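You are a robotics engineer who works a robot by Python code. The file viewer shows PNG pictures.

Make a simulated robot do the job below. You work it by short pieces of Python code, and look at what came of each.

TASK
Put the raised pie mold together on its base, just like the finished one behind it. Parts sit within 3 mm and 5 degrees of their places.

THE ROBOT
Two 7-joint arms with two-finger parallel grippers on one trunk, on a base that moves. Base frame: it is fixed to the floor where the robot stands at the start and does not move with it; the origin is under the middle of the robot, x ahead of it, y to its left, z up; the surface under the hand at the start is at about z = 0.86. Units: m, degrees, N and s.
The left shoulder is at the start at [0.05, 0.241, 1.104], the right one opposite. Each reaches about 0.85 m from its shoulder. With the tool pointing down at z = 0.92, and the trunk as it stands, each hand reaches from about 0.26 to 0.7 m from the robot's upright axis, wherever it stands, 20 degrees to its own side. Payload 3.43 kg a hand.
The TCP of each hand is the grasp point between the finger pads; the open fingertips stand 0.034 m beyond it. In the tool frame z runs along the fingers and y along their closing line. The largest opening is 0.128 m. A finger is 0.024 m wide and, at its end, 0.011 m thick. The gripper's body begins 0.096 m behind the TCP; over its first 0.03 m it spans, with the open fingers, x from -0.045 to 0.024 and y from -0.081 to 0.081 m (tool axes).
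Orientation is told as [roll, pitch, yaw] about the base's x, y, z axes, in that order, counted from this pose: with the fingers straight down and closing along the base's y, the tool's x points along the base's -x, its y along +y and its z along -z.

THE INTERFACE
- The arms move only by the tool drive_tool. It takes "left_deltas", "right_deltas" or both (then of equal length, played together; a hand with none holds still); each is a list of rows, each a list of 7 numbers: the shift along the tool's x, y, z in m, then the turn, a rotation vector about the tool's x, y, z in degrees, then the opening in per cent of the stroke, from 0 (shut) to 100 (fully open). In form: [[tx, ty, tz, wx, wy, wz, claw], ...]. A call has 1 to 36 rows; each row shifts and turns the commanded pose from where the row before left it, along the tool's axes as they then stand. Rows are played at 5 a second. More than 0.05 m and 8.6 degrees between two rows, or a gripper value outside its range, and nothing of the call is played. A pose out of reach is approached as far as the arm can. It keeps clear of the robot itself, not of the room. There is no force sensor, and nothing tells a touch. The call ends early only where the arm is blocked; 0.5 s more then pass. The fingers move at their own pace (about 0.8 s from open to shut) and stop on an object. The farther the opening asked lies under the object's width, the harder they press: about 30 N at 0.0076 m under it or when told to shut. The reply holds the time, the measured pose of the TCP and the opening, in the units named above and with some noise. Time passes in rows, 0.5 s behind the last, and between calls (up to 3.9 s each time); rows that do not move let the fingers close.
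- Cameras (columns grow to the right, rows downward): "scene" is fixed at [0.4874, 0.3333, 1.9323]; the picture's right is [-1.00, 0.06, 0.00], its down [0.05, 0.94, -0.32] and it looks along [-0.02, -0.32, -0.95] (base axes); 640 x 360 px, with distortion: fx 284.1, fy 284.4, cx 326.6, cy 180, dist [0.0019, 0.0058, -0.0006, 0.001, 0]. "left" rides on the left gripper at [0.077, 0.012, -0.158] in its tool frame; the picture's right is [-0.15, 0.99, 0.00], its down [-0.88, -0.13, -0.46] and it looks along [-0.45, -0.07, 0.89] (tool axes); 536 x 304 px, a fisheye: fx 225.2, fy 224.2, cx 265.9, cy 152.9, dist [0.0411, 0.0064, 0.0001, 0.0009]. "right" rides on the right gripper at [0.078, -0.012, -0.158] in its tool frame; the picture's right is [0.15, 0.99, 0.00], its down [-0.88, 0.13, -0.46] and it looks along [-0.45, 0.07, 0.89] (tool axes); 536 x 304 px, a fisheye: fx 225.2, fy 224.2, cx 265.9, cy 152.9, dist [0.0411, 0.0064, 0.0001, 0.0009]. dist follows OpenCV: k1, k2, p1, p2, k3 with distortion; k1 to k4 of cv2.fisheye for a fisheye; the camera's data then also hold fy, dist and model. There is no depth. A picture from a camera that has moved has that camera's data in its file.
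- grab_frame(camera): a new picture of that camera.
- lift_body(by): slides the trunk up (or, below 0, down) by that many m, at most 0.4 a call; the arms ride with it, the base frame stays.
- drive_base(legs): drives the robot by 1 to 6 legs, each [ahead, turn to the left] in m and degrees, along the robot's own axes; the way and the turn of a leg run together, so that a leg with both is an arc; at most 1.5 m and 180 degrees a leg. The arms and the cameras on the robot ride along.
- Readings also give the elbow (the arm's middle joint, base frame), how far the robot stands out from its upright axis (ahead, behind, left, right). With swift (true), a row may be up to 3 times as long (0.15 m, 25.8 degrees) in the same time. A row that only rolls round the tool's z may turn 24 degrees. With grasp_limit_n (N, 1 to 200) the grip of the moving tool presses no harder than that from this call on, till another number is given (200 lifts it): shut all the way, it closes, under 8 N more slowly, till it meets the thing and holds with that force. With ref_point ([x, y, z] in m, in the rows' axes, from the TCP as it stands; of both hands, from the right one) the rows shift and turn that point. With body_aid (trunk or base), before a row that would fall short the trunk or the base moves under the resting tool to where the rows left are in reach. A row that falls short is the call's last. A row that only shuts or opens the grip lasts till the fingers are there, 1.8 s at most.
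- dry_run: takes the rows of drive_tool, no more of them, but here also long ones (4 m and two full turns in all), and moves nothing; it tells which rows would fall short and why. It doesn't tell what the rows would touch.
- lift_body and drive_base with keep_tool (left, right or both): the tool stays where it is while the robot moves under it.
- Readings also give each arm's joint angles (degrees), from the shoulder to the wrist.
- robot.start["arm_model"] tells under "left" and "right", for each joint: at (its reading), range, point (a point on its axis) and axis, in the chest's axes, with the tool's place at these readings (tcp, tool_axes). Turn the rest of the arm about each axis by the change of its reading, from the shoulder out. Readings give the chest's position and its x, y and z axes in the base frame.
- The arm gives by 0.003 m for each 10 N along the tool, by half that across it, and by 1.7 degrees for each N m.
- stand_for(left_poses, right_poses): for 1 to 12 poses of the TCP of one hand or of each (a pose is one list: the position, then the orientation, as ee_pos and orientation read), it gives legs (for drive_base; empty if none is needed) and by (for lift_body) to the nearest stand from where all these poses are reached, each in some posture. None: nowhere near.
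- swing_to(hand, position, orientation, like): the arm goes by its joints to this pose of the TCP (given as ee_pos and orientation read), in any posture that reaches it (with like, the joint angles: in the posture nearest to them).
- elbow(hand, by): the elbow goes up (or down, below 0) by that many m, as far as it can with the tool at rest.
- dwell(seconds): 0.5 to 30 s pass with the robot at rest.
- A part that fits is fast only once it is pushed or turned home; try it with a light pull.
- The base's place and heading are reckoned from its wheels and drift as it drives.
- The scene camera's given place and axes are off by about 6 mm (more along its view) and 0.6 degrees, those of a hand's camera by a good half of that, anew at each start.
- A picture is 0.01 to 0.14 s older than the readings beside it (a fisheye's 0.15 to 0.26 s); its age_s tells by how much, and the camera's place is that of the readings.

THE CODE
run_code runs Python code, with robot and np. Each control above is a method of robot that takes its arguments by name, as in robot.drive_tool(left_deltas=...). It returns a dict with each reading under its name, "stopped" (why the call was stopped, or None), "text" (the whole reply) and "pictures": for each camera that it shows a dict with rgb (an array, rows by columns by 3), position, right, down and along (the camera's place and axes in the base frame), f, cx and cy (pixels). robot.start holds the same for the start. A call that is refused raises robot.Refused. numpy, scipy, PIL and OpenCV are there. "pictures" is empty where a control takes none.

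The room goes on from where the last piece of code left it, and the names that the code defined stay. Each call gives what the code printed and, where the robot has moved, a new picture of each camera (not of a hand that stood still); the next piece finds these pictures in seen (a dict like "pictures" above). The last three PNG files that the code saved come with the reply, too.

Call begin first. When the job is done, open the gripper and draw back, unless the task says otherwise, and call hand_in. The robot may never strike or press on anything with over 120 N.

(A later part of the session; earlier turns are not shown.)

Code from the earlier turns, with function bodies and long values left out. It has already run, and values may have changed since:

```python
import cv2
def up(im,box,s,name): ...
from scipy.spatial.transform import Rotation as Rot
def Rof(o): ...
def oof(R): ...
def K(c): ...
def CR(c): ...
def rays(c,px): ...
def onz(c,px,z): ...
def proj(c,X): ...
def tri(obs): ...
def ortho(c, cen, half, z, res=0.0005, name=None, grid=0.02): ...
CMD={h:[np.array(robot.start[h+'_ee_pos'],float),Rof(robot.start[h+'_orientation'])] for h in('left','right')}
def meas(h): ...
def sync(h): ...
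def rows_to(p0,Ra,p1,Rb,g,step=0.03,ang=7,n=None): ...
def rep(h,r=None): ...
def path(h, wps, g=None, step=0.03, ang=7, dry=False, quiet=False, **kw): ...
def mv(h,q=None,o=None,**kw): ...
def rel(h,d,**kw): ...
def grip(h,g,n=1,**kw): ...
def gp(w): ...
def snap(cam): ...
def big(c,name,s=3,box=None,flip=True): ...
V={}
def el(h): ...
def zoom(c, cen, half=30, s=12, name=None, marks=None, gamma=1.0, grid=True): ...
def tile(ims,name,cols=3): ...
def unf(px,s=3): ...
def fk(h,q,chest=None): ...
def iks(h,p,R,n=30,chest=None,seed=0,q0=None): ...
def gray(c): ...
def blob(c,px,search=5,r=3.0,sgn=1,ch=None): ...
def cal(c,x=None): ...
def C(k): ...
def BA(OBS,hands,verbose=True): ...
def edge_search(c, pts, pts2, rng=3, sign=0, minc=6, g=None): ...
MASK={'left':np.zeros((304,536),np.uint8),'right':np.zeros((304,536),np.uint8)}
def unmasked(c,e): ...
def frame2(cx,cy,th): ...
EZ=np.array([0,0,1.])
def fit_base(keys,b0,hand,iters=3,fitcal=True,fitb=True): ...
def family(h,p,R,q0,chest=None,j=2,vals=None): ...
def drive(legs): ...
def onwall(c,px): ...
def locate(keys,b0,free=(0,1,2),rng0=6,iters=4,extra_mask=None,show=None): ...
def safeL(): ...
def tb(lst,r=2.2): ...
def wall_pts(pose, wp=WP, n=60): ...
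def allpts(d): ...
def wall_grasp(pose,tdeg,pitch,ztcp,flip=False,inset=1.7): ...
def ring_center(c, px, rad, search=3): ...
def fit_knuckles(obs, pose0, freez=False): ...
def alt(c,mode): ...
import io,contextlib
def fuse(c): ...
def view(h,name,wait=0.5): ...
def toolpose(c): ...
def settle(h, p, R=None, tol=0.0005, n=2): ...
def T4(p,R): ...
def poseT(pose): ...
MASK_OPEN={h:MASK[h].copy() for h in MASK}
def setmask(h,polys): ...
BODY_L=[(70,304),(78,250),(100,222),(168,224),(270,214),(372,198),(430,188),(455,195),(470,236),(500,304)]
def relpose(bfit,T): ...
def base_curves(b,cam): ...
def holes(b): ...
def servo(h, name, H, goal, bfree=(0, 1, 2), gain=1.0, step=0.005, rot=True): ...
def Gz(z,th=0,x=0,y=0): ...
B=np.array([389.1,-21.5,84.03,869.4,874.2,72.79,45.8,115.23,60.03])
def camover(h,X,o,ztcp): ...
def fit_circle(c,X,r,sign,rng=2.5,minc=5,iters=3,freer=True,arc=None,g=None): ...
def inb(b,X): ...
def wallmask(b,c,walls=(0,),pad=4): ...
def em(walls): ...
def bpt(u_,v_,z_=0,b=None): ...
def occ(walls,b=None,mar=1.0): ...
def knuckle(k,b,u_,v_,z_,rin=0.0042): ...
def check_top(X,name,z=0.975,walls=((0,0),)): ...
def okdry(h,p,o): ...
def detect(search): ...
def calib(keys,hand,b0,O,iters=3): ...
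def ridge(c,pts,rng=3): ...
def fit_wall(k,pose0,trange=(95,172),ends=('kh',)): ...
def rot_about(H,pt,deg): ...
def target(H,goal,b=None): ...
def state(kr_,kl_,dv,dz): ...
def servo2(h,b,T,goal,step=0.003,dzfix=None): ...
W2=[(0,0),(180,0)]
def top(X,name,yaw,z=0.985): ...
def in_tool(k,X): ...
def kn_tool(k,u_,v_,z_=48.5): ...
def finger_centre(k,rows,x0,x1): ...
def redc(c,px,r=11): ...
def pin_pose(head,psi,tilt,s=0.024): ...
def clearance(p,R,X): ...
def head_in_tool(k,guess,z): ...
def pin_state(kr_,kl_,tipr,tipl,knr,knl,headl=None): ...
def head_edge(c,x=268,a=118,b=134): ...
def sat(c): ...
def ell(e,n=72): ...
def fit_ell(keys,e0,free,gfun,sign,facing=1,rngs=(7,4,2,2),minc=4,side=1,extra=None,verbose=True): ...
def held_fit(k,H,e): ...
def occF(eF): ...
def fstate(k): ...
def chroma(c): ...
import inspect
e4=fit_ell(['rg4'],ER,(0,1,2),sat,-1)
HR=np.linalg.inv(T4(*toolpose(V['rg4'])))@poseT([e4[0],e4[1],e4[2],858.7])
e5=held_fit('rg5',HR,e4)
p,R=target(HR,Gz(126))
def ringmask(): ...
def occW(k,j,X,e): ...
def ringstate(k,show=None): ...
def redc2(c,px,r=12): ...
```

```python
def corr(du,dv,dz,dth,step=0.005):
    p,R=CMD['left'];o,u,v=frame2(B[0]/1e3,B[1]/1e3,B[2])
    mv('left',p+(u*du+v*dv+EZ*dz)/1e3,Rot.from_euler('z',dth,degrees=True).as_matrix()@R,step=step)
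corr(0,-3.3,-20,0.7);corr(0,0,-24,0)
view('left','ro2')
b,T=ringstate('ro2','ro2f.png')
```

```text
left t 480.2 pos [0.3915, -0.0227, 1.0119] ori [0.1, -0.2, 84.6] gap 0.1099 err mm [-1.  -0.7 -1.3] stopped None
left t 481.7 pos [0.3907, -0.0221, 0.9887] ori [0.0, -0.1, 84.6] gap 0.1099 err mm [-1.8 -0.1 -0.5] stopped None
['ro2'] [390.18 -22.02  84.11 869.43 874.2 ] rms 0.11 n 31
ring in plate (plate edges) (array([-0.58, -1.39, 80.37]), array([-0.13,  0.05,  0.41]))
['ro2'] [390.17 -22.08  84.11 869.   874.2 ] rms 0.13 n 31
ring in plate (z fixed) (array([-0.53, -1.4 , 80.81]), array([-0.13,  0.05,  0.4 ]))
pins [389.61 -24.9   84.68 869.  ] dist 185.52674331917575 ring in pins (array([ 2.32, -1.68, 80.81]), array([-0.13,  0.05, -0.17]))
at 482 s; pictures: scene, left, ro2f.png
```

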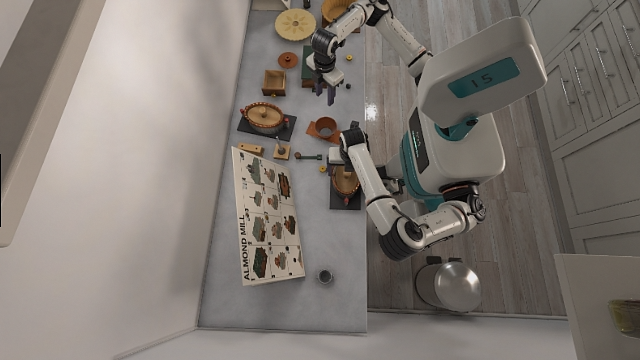

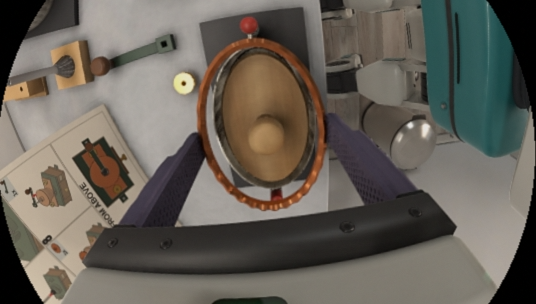

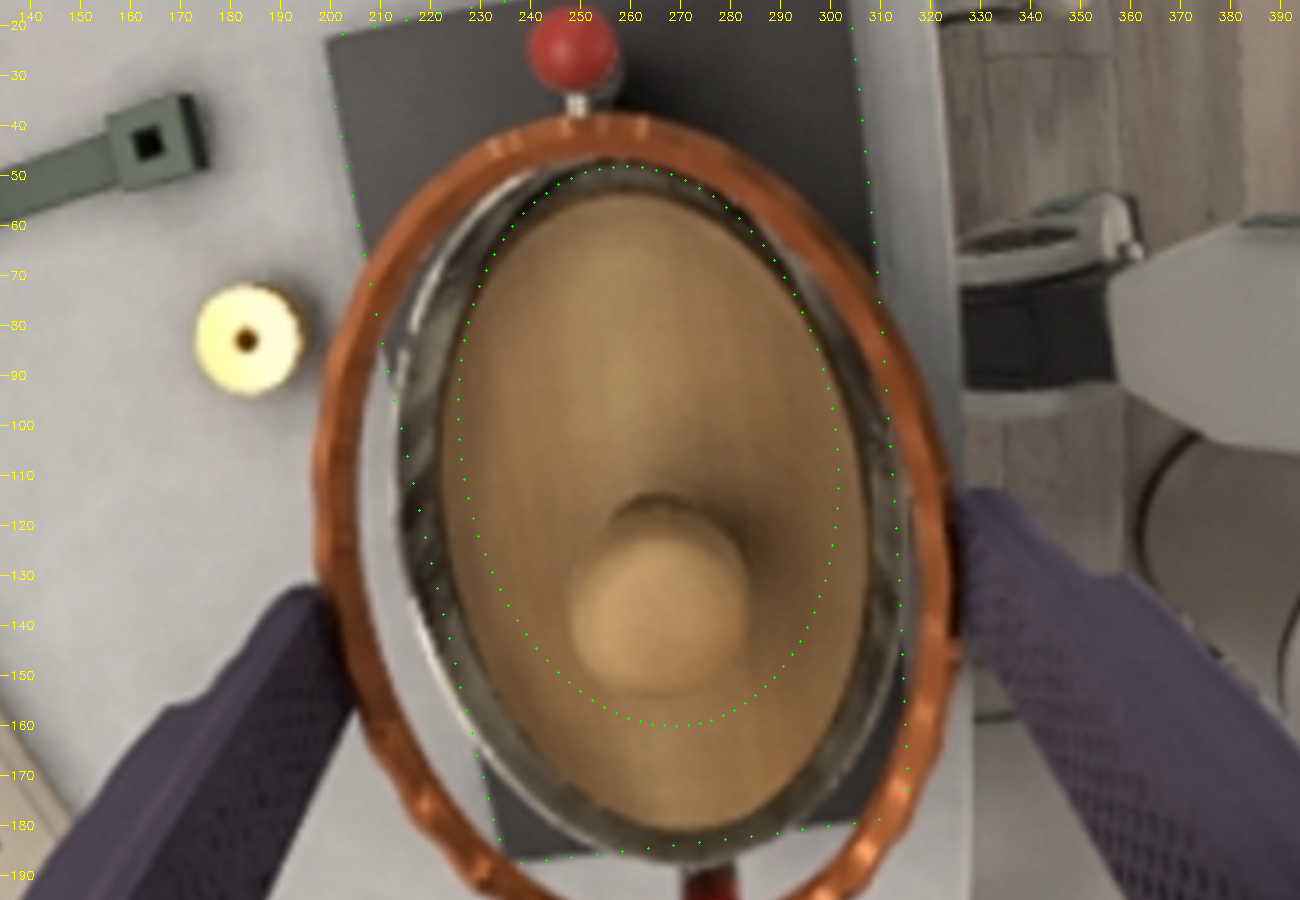

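```python
corr(0.3,1.1,-12,0)
view('left','ro3')
b,T=ringstate('ro3','ro3f.png')
```

```text
left t 483.2 pos [0.3898, -0.0216, 0.9759] ori [0.0, -0.1, 84.6] gap 0.1099 err mm [-1.6 -0.  -1.3] stopped None
['ro3'] [389.43 -21.93  84.22 870.01 874.2 ] rms 0.12 n 30
ring in plate (plate edges) (array([-0.35, -0.42, 68.02]), array([-0.08,  0.02,  0.35]))
['ro3'] [389.39 -22.09  84.24 869.   874.2 ] rms 0.19 n 30
ring in plate (z fixed) (array([-0.19, -0.44, 69.03]), array([-0.08,  0.02,  0.33]))
pins [388.46 -25.74  85.04 869.  ] dist 183.64587868623204 ring in pins (array([ 3.52, -1.06, 69.03]), array([-0.08,  0.02, -0.48]))
at 484 s; pictures: scene, left, ro3f.png
```

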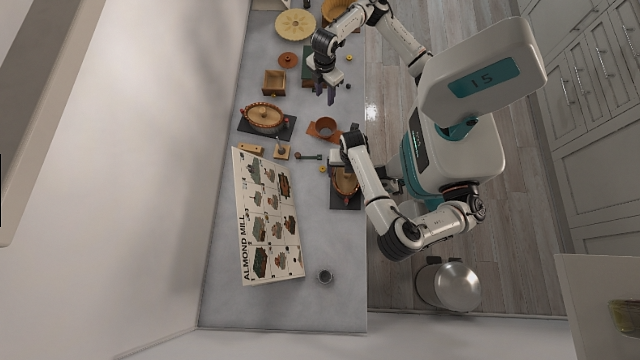

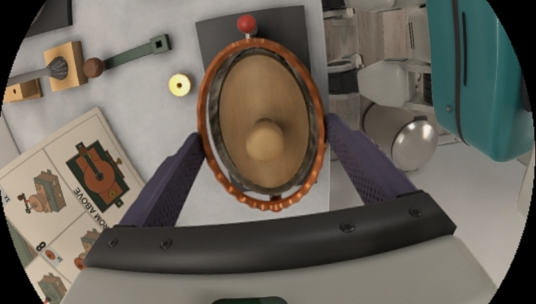

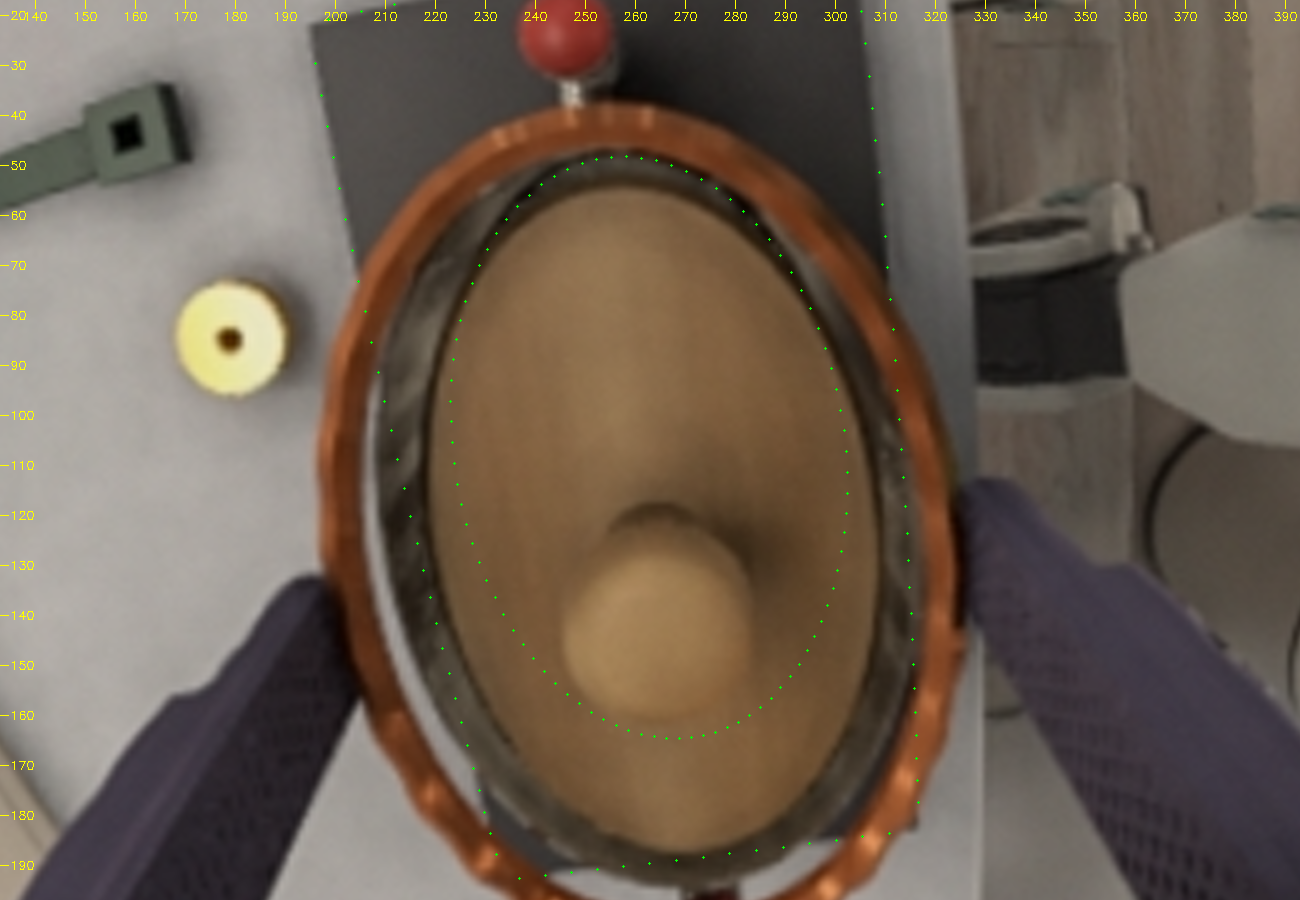

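```python
corr(0,0.2,-7,0,step=0.002)
view('left','ro4')
b,T=ringstate('ro4','ro4f.png')
def inhand(k):
    m=MASK['left'];MASK['left']=MASK_OPEN['left']
    e=held_fit(k,HR,e4);f=fit_ell([k],e,(0,1,2,3),sat,-1,rngs=(3,2,2),verbose=False);MASK['left']=m;print('slip',np.round(f-e,2)[:4])
for k in('ro1','ro2','ro3','ro4'):inhand(k)
```

```text
left t 484.7 pos [0.3892, -0.0211, 0.9681] ori [0.0, -0.1, 84.5] gap 0.1099 err mm [-2.   0.4 -2.1] stopped None
['ro4'] [389.23 -21.82  84.22 869.36 874.2 ] rms 0.12 n 29
ring in plate (plate edges) (array([-0.57, -0.09, 60.32]), array([-0.1 ,  0.06,  0.35]))
['ro4'] [389.2  -21.88  84.24 869.   874.2 ] rms 0.13 n 29
ring in plate (z fixed) (array([-0.51, -0.11, 60.68]), array([-0.1 ,  0.06,  0.33]))
pins [389.42 -20.18  84.58 869.  ] dist 194.54143430073614 ring in pins (array([-2.23, -0.05, 60.68]), array([-0.1 ,  0.06, -0.01]))
slip [ 0.32 -0.03 -0.36 -0.24]
slip [ 0.26 -0.01 -0.21 -0.26]
slip [ 0.2  -0.04 -0.14 -0.18]
slip [ 0.19 -0.06 -0.1  -0.28]
at 485 s; pictures: scene, left, ro4f.png
```

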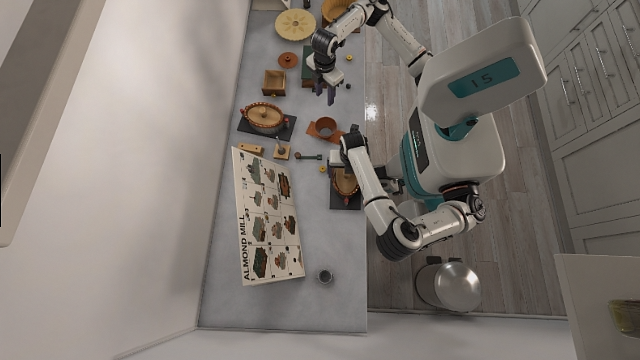

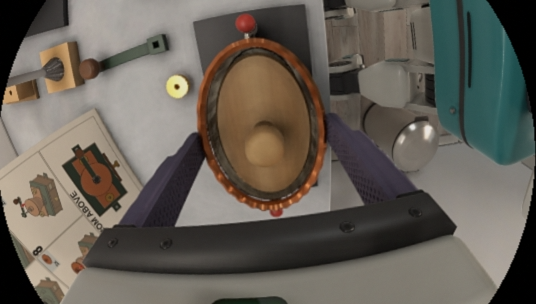

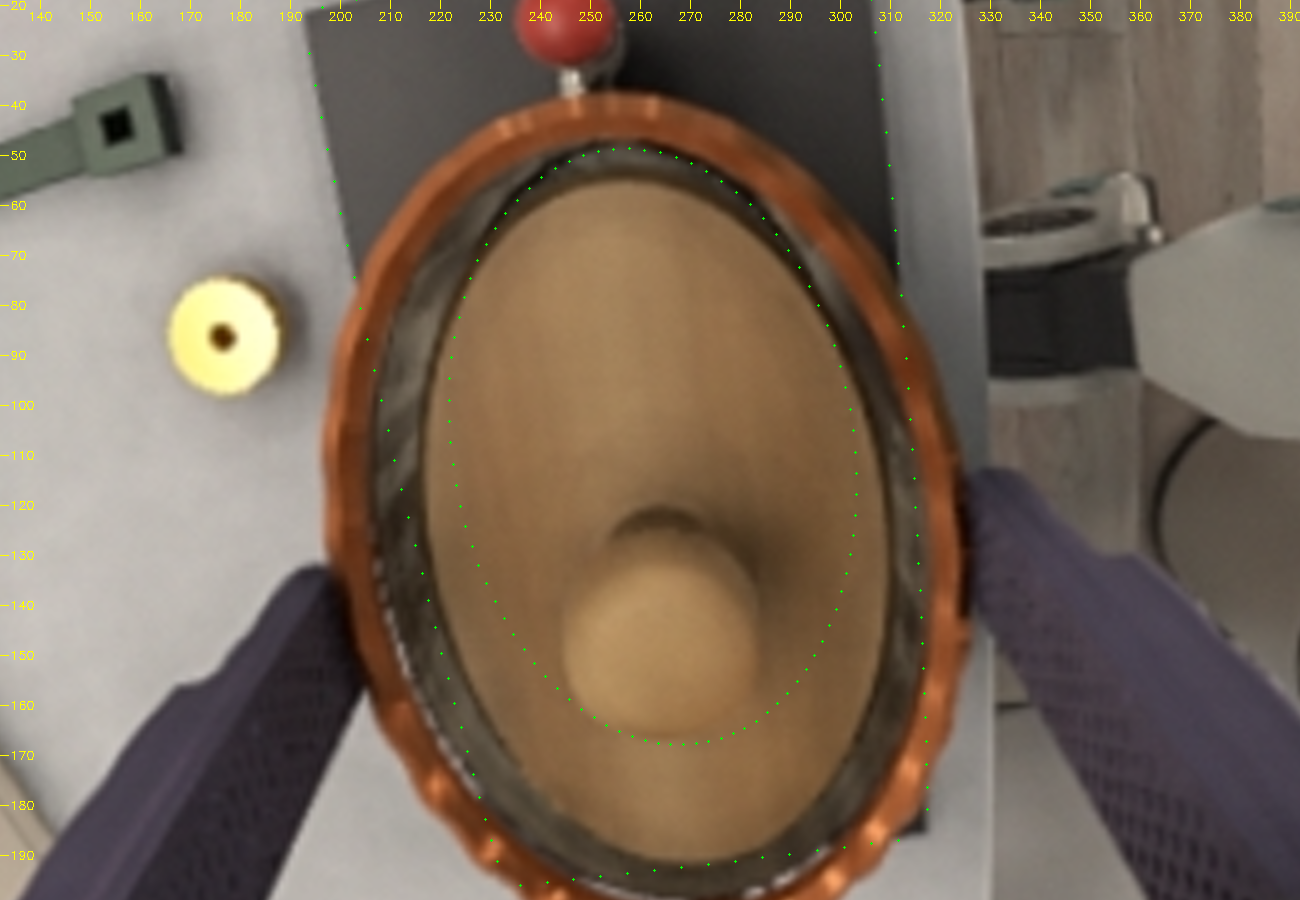

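```python
def st(k):
    view('left',k);T=T4(*toolpose(V[k]))@HR
    with contextlib.redirect_stdout(io.StringIO()): b=locate([k],B,(0,1,2,3),extra_mask=occW,rng0=4)
    print(k,'cmd z',CMD['left'][0][2].round(4),'plate',np.round(b[:4],2),'ring',relpose(b,T));inhand(k)
corr(0.2,0,-4,0,step=0.002);st('ro5')
corr(0,0,-2.5,0,step=0.002);st('ro6')
corr(0,0,-2,0,step=0.002);st('ro7')
big(C('ro7'),'ro7.png')
```

```text
left t 486.1 pos [0.3893, -0.0227, 0.9657] ori [0.0, -0.1, 84.5] gap 0.1099 err mm [-2.  -1.4 -0.5] stopped None
ro5 cmd z 0.9662 plate [389.97 -22.45  84.03 870.02] ring (array([-0.4 , -0.23, 57.02]), array([-0.14,  0.03,  0.42]))
slip [ 0.16 -0.06 -0.08 -0.15]
left t 487.3 pos [0.3896, -0.0219, 0.963] ori [0.0, -0.1, 84.6] gap 0.1099 err mm [-1.7 -0.6 -0.7] stopped None
ro6 cmd z 0.9637 plate [389.43 -21.88  84.01 869.72] ring (array([-0.32, -0.33, 54.58]), array([-0.08,  0.05,  0.4 ]))
slip [ 0.17 -0.04 -0.1  -0.19]
left t 488.4 pos [0.3898, -0.0221, 0.9599] ori [0.0, -0.1, 84.6] gap 0.1099 err mm [-1.5 -0.8 -1.8] stopped None
ro7 cmd z 0.9617 plate [389.45 -21.99  84.11 868.4 ] ring (array([-0.41, -0.4 , 53.05]), array([-0.14,  0.05,  0.4 ]))
slip [ 0.17 -0.05 -0.12 -0.1 ]
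at 489 s; pictures: scene, left, ro7.png
```

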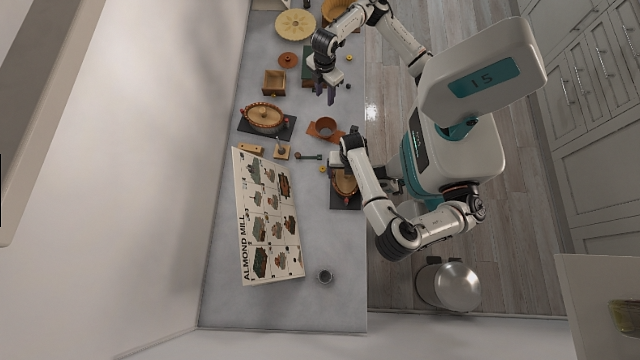

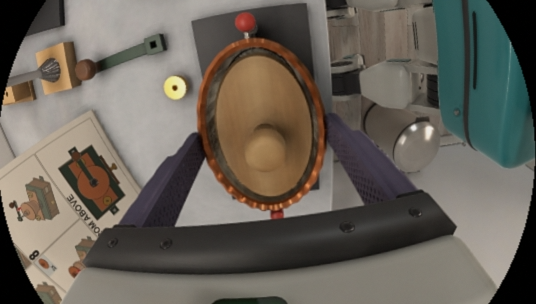

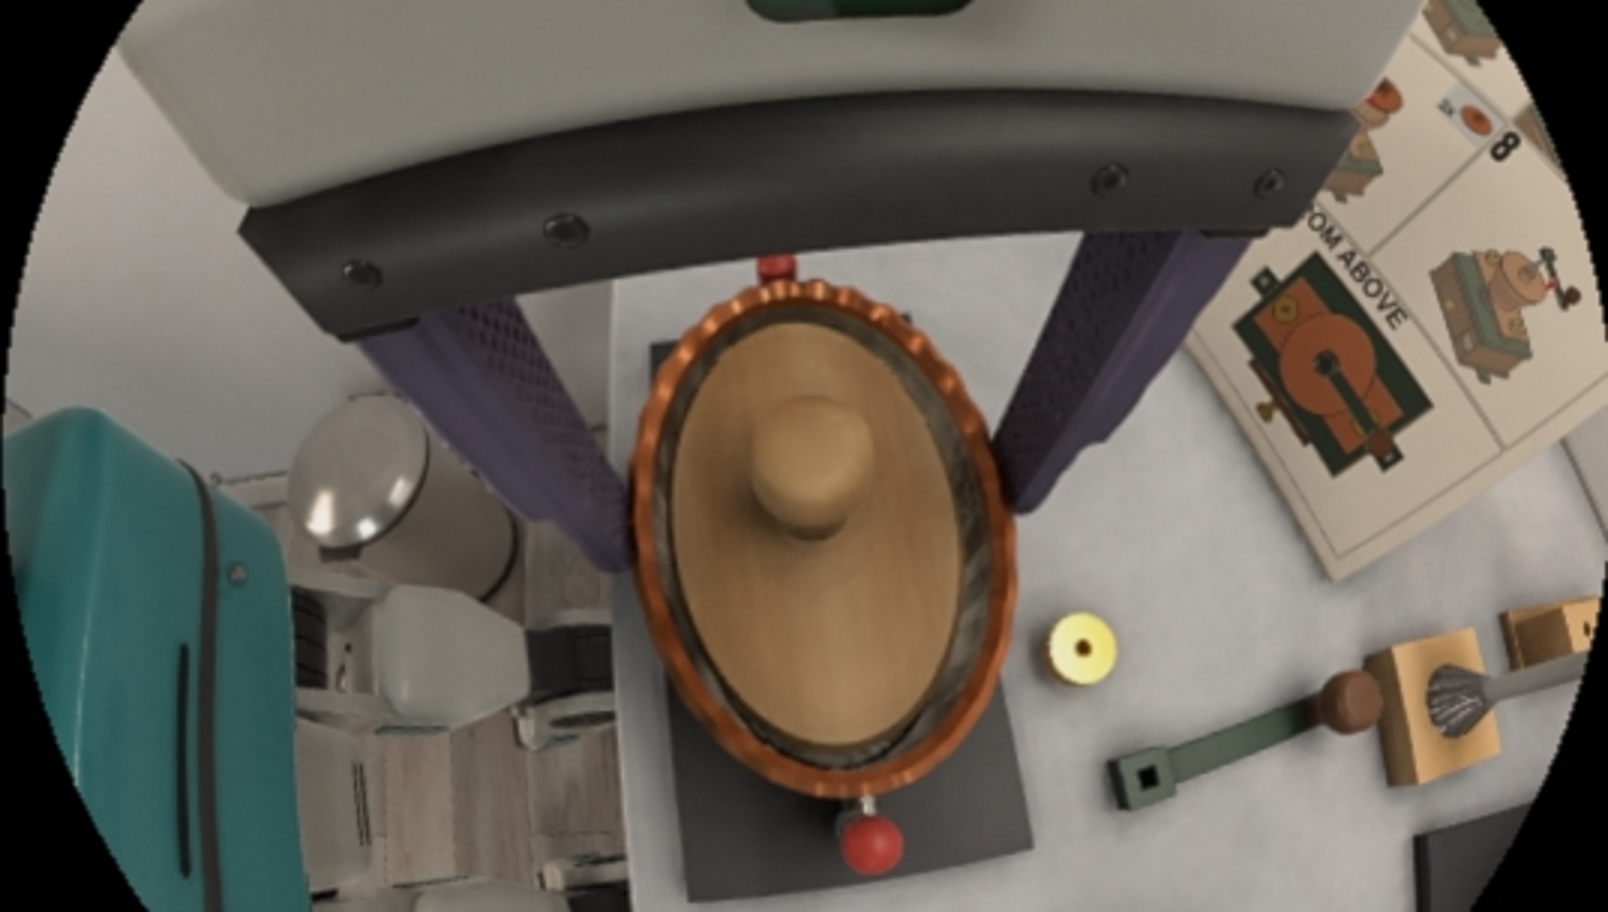

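```python
corr(0,0,-2,0,step=0.002);st('ro8')
```

```text
left t 489.2 pos [0.3898, -0.0221, 0.9599] ori [0.0, -0.1, 84.5] gap 0.1099 err mm [-1.5 -0.8  0.2] stopped None
ro8 cmd z 0.9597 plate [389.47 -22.07  84.13 868.41] ring (array([-0.46, -0.39, 53.04]), array([-0.15,  0.06,  0.39]))
slip [ 0.16 -0.02 -0.1  -0.03]
at 490 s; pictures: scene
```

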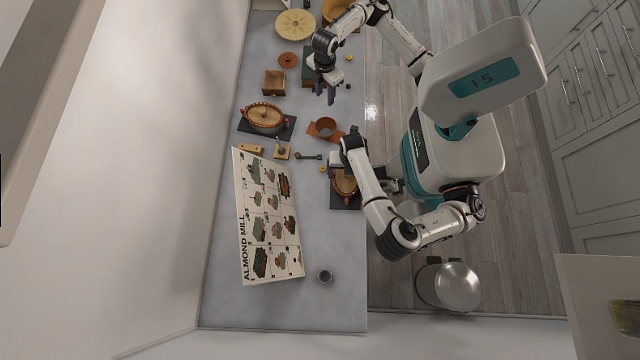

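```python
corr(0,0,-2.5,0,step=0.002);st('ro9')
```

```text
left t 490.2 pos [0.3898, -0.0222, 0.9599] ori [0.0, -0.1, 84.6] gap 0.1099 err mm [-1.5 -0.9  2.7] stopped None
ro9 cmd z 0.9572 plate [389.39 -21.99  84.16 868.52] ring (array([-0.6 , -0.48, 52.93]), array([-0.17,  0.07,  0.41]))
slip [ 0.11  0.   -0.06  0.  ]
at 491 s; pictures: scene
```

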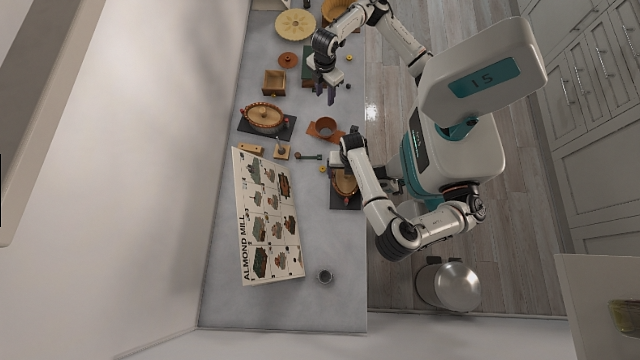

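```python
corr(0,0,2.5,0,step=0.002)
grip('left',gp(0.118),3);grip('left',100,3)
view('left','ro10')
rel('left',[0,0,0.03],step=0.01)
rel('left',[0,0,0.05],step=0.02);print(safeL())
MASK['left']=MASK_OPEN['left']
view('left','rf1')
b=locate(['rf1'],B,(0,1,2,3),extra_mask=occW,rng0=4)
eR=fit_ell(['rf1'],[b[0],b[1],b[2],b[3]+68.2,81.9,54.8],(0,1,2,3),sat,-1,rngs=(3,2,2));print(inb(b,np.array([eR[0],eR[1],eR[3]])/1e3),eR[2]-b[2])
big(C('rf1'),'rf1.png')
```

```text
left t 491.4 pos [0.3898, -0.0223, 0.9599] ori [0.0, -0.1, 84.6] gap 0.1099 err mm [-1.5 -1.   0.2] stopped None
left t 492.6 pos [0.3896, -0.0221, 0.9578] ori [0.0, -0.1, 84.5] gap 0.118 err mm [-1.7 -0.8 -1.9] stopped None
left t 493.6 pos [0.3897, -0.0216, 0.9581] ori [0.0, -0.1, 84.6] gap 0.1278 err mm [-1.6 -0.3 -1.6] stopped None
left t 495.1 pos [0.3906, -0.0214, 0.9885] ori [0.0, -0.1, 84.5] gap 0.1278 err mm [-0.7 -0.1 -1.2] stopped None
left t 496.1 pos [0.3902, -0.0208, 1.0387] ori [0.0, -0.1, 84.5] gap 0.1278 err mm [-1.1  0.5 -1. ] stopped None
True
['rf1'] [389.01 -22.11  84.06 868.18 874.2 ] rms 0.12 n 46
['rf1'] [389.77 -22.57  84.74 936.49  81.9   54.8 ] med 0.15 n 72
[-0.38 -0.8  68.31] 0.6853318688720691
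at 497 s; pictures: scene, left, rf1.png
```

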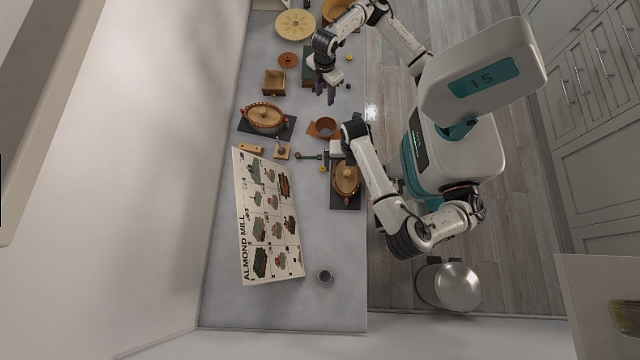

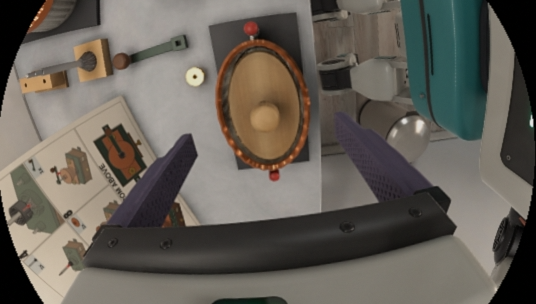

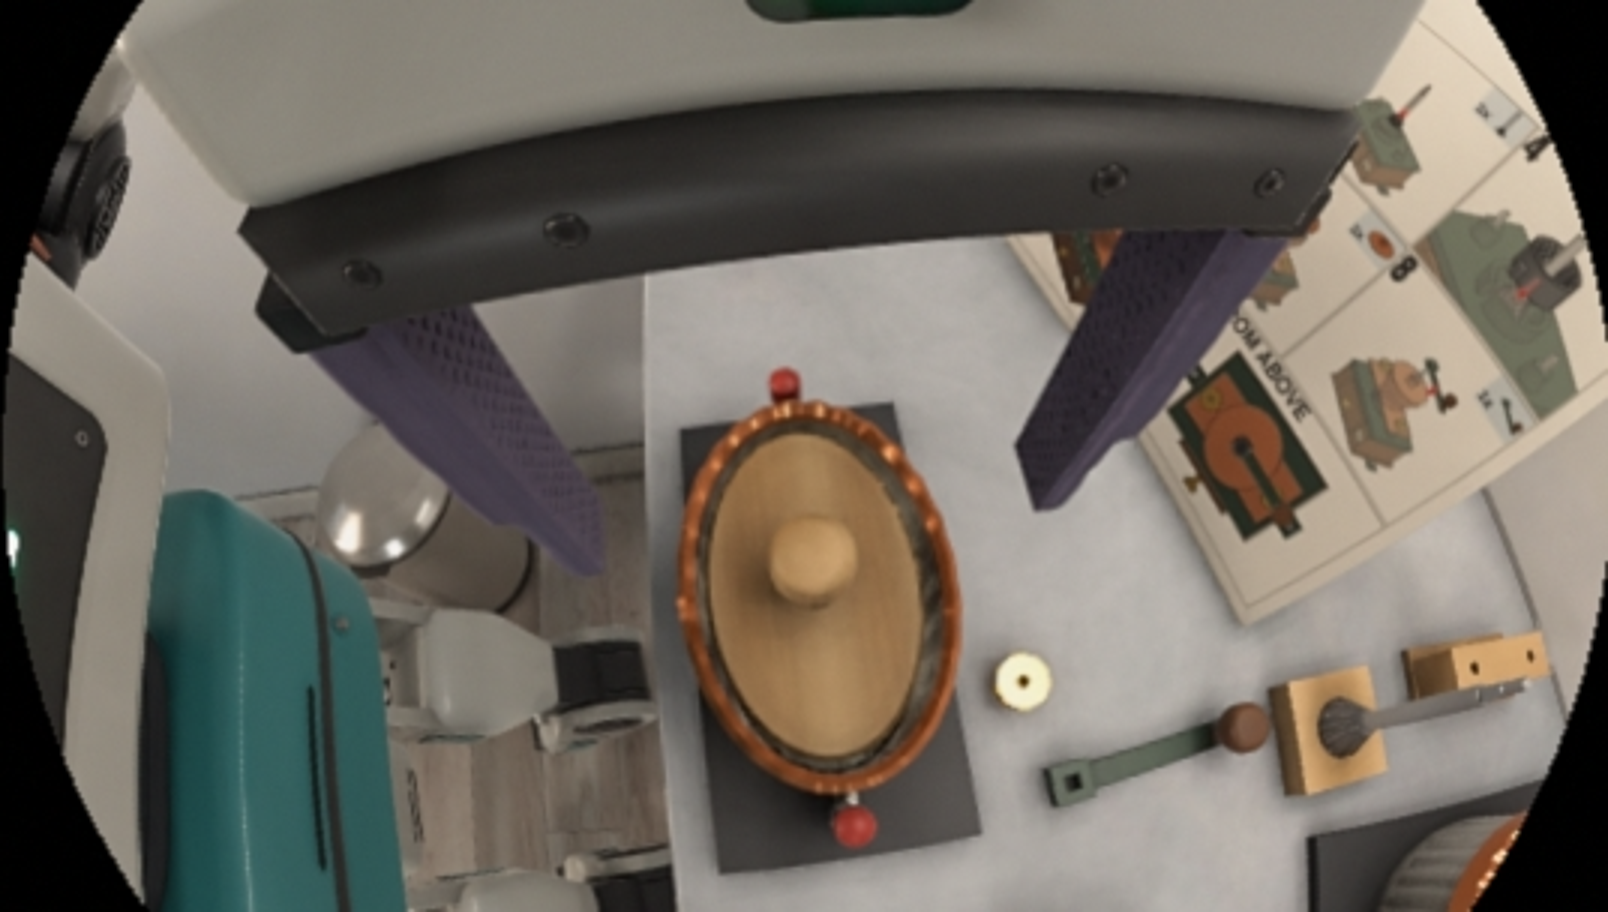

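```python
if okdry('left',[0.44,0.18,1.06],[0,0,85]):
    mv('left',[0.44,0.18,1.06],[0,0,85]);print(safeL());el('left')
FM=np.array([0.68,-0.33,0.92])
s=C if False else None
for k,v in V.items():
    if v.get('hand') in('left','right'):
        p=np.array(v['position']);print(k,v['hand'][0],np.round(p,2),np.round(v['along'],2),end=' | ') if p[1]<-0.15 and p[0]>0.4 else None
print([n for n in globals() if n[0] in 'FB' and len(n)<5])
```

```text
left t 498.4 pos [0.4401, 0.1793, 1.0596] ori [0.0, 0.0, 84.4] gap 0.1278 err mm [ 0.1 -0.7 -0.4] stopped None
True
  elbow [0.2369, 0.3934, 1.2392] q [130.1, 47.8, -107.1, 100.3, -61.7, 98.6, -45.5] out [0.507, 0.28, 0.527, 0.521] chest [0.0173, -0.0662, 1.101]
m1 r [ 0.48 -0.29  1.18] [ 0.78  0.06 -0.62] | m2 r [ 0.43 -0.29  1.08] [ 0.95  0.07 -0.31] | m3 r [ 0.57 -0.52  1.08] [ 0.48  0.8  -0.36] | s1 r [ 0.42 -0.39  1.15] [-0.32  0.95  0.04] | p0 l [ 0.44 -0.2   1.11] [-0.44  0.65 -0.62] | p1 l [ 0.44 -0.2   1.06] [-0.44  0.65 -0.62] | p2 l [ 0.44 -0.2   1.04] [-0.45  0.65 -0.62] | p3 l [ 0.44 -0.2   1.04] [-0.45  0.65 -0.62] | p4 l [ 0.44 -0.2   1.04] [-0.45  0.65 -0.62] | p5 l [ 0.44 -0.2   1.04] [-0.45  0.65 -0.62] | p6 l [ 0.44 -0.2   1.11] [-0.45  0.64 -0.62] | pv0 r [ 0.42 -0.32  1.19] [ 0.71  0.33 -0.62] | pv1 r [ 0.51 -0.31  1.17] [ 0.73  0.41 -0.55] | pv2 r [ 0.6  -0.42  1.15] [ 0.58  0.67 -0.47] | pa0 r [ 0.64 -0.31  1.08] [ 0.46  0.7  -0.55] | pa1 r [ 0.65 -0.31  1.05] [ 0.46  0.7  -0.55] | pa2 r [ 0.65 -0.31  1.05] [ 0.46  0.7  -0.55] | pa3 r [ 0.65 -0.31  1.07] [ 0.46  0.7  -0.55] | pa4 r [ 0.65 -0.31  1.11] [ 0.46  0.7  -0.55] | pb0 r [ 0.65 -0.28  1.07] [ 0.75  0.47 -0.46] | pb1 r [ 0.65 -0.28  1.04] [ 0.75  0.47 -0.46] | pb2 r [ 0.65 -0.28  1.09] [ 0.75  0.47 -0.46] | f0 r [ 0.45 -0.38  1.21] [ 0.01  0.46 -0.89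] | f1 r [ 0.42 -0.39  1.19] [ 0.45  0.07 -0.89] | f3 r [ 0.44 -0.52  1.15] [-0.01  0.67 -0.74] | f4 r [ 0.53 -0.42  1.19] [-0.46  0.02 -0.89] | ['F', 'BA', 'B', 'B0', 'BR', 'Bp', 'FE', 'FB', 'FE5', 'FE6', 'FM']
at 498 s; pictures: scene, left
```

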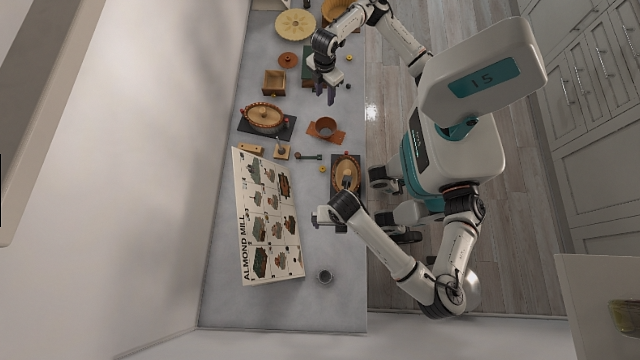

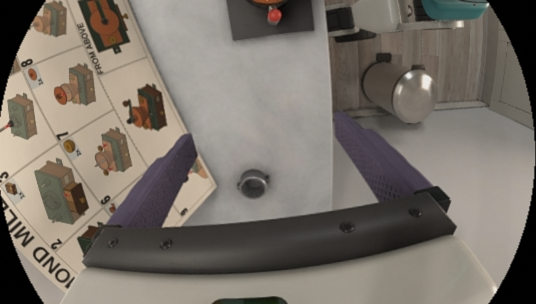

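```python
ims=[cv2.resize(V[k]['rgb'],None,fx=1.6,fy=1.6,interpolation=cv2.INTER_CUBIC)[::-1,::-1] for k in('m1','m2','m3','pv0','pv1','s1')]
tile(ims,'oldviews.png',2)
for k in('m1','m2','m3','s1'):print(k,np.round(toolpose(V[k])[0],3),np.round(oof(toolpose(V[k])[1]),1))
el('right')
```

```text
m1 [ 0.618 -0.28   1.07 ] [  0.  -24.9  -0.1]
m2 [ 0.598 -0.28   1.02 ] [ -0.1 -44.9   0.2]
m3 [ 0.658 -0.381  1.018] [  0.2 -42.   54.9]
s1 [ 0.358 -0.218  1.149] [ -0.2 -65.2 105.3]
  elbow [0.2686, -0.5206, 1.2067] q [118.5, 48.0, -92.0, 98.7, 112.5, -105.7, 13.8] out [0.507, 0.28, 0.527, 0.521] chest [0.0173, -0.0662, 1.101]
at 498 s; pictures: oldviews.png
```

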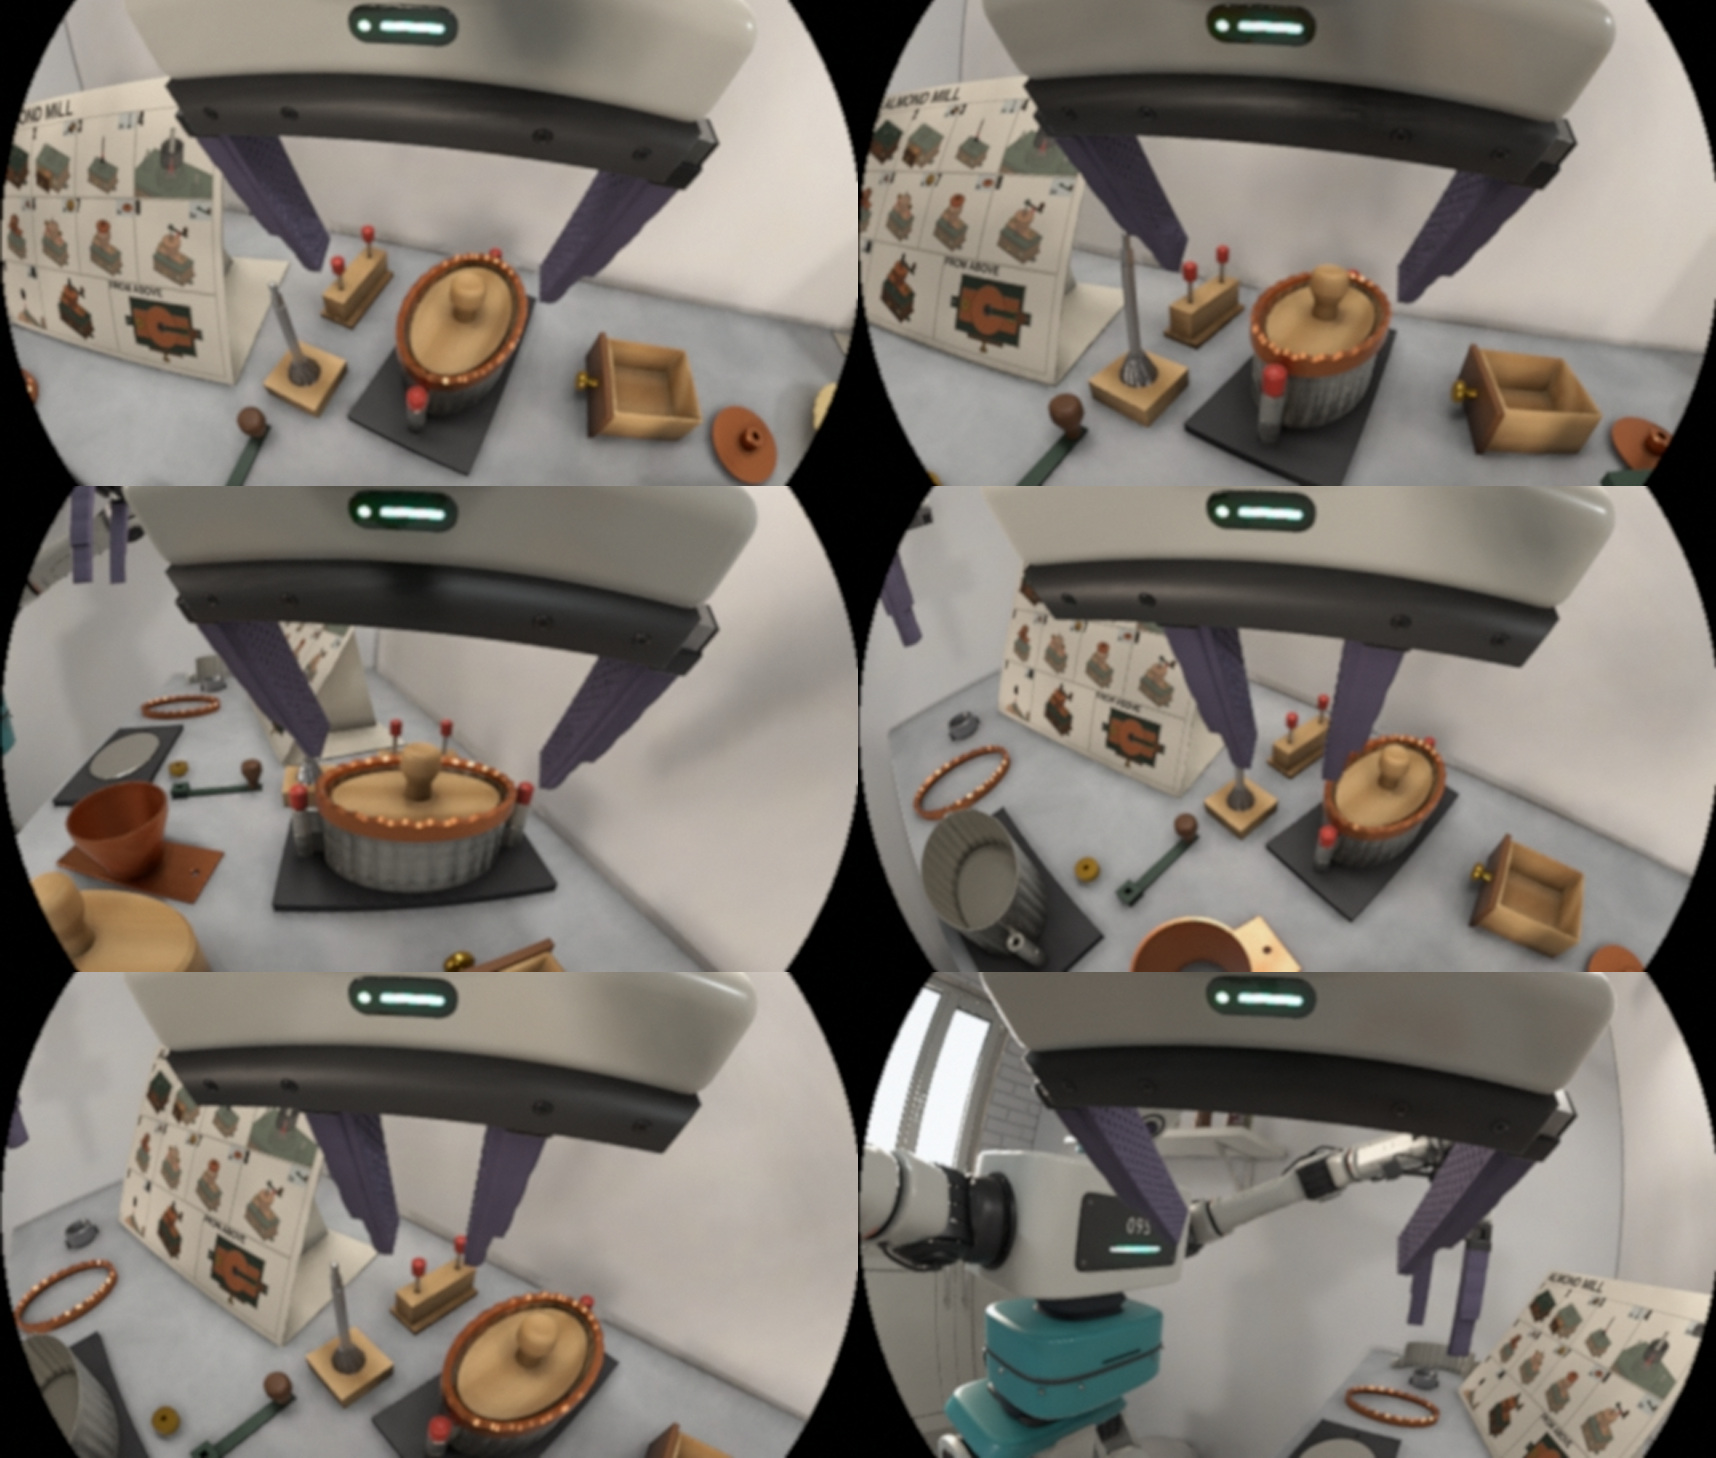

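```python
c=C('m2')
cs=[(536-1-(x-858)/1.6,304-1-y/1.6) for x,y in[(1186,426),(1396,331)]]
c1=C('m1');cs1=[(535-x/1.6,303-y/1.6) for x,y in[(349,413),(466,469),(535,297)]]
P=np.array([onz(c1,np.array(q),0.869) for q in cs1]).reshape(3,3);print(P)
cen=(P[0]+P[2])/2;d=P[2]-P[1];BF=B.copy();BF[:3]=[cen[0]*1e3,cen[1]*1e3,np.degrees(np.arctan2(d[1],d[0]))];print(BF)
MASK['right']=MASK_OPEN['right']
def occB(b):
    def f(k,j,X,e):
        c=C(k);m=np.zeros((304,536),np.uint8)
        hi=np.array([b[0],b[1],b[2],b[3]+69,83,56]);lo_=np.array([b[0],b[1],b[2],b[3],78,51])
        cv2.fillConvexPoly(m,cv2.convexHull(np.vstack([proj(c,ell(hi)[0]),proj(c,ell(lo_)[0])]).round().astype(np.int32)),1)
        for s in(1,-1):
            a_,b2=proj(c,np.array([bpt(s*95,0,0,b),bpt(s*95,0,66,b)])).round().astype(int);cv2.line(m,tuple(a_.tolist()),tuple(b2.tolist()),1,16)
        m=cv2.dilate(m,np.ones((5,5),np.uint8))
        return (m[np.clip(e[:,1].round().astype(int),0,303),np.clip(e[:,0].round().astype(int),0,535)]==0)&(j>0)
    return f
BF=locate(['m1','m2','m3'],BF,(0,1,2),extra_mask=occB(BF),rng0=5)
BF=locate(['m1','m2','m3'],BF,(0,1,2,3),extra_mask=occB(BF),rng0=3)
for k in('m2','m1','m3'):
    Tq=poseT(B[:4])@np.linalg.inv(poseT(BF[:4]))@T4(*toolpose(V[k]));print(k,np.round(Tq[:3,3],3),np.round(oof(Tq[:3,:3]),1))
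    if k=='m2':Tm2=Tq
    if k=='m1':Tm1=Tq
mv('right',Tm2[:3,3],Tm2[:3,:3],dry=True)
```

```text
[[ 0.6077 -0.2188  0.869 ]
 [ 0.5725 -0.3285  0.869 ]
 [ 0.7908 -0.4004  0.869 ]]
[ 699.2499 -309.5645  -18.2129  869.      874.2      72.79     45.8     115.23     60.03  ]
['m1', 'm2', 'm3'] [ 695.32 -308.47  -17.65  869.    874.2 ] rms 0.23 n 97
['m1', 'm2', 'm3'] [ 695.34 -308.45  -17.69  868.41  874.2 ] rms 0.19 n 92
m2 [ 0.381 -0.123  1.02 ] [ -0.1 -44.9 102. ]
m1 [ 0.377 -0.104  1.07 ] [  0.  -24.9 101.6]
m3 [ 0.467 -0.044  1.018] [  0.2 -42.  156.6]
every row is in reach
at 498 s; pictures: scene
```

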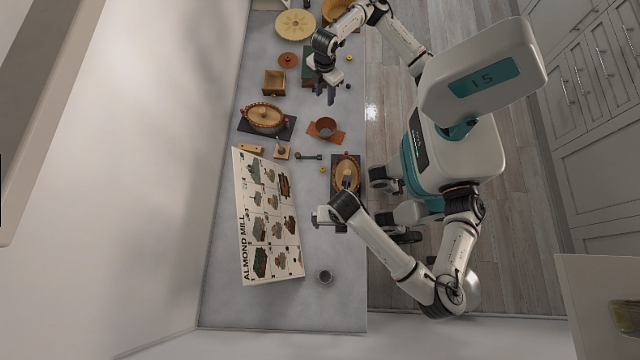

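```python
grip('right',100,2,grasp_limit_n=200)
if okdry('right',Tm1[:3,3],Tm1[:3,:3]):
    mv('right',Tm1[:3,3],Tm1[:3,:3]);el('right');view('right','n1')
if okdry('right',Tm2[:3,3],Tm2[:3,:3]):
    mv('right',Tm2[:3,3],Tm2[:3,:3]);el('right');view('right','n2')
def pair(ka,kb):
    ca=C(ka);cen=proj(ca,bpt(0,0,35,BF)[None])[0]
    return [zoom(C(k),cen,(75,75),5,grid=False)[::-1,::-1] for k in(ka,kb)]
tile(pair('m1','n1')+pair('m2','n2'),'cmp.png',2)
```

```text
right t 499.9 pos [0.4496, -0.2994, 1.0613] ori [0.1, 0.0, 40.3] gap 0.1276 err mm [-0.4  0.6  1.3] stopped None
right t 502.4 pos [0.3762, -0.1043, 1.072] ori [0.1, -25.2, 101.6] gap 0.1276 err mm [-0.8 -0.2  1.7] stopped None
  elbow [0.3179, -0.4759, 1.1848] q [106.9, 36.9, -75.3, 108.6, 121.9, -85.3, -22.9] out [0.507, 0.28, 0.527, 0.476] chest [0.0167, -0.0653, 1.1023]
right t 503.9 pos [0.3809, -0.1241, 1.0229] ori [-0.6, -44.9, 102.0] gap 0.1276 err mm [ 0.3 -0.7  2.6] stopped None
  elbow [0.2721, -0.5415, 1.1083] q [90.4, 53.1, -73.3, 116.4, 124.8, -68.7, -38.6] out [0.506, 0.28, 0.527, 0.543] chest [0.0173, -0.0659, 1.1018]
at 504 s; pictures: scene, right, cmp.png
```

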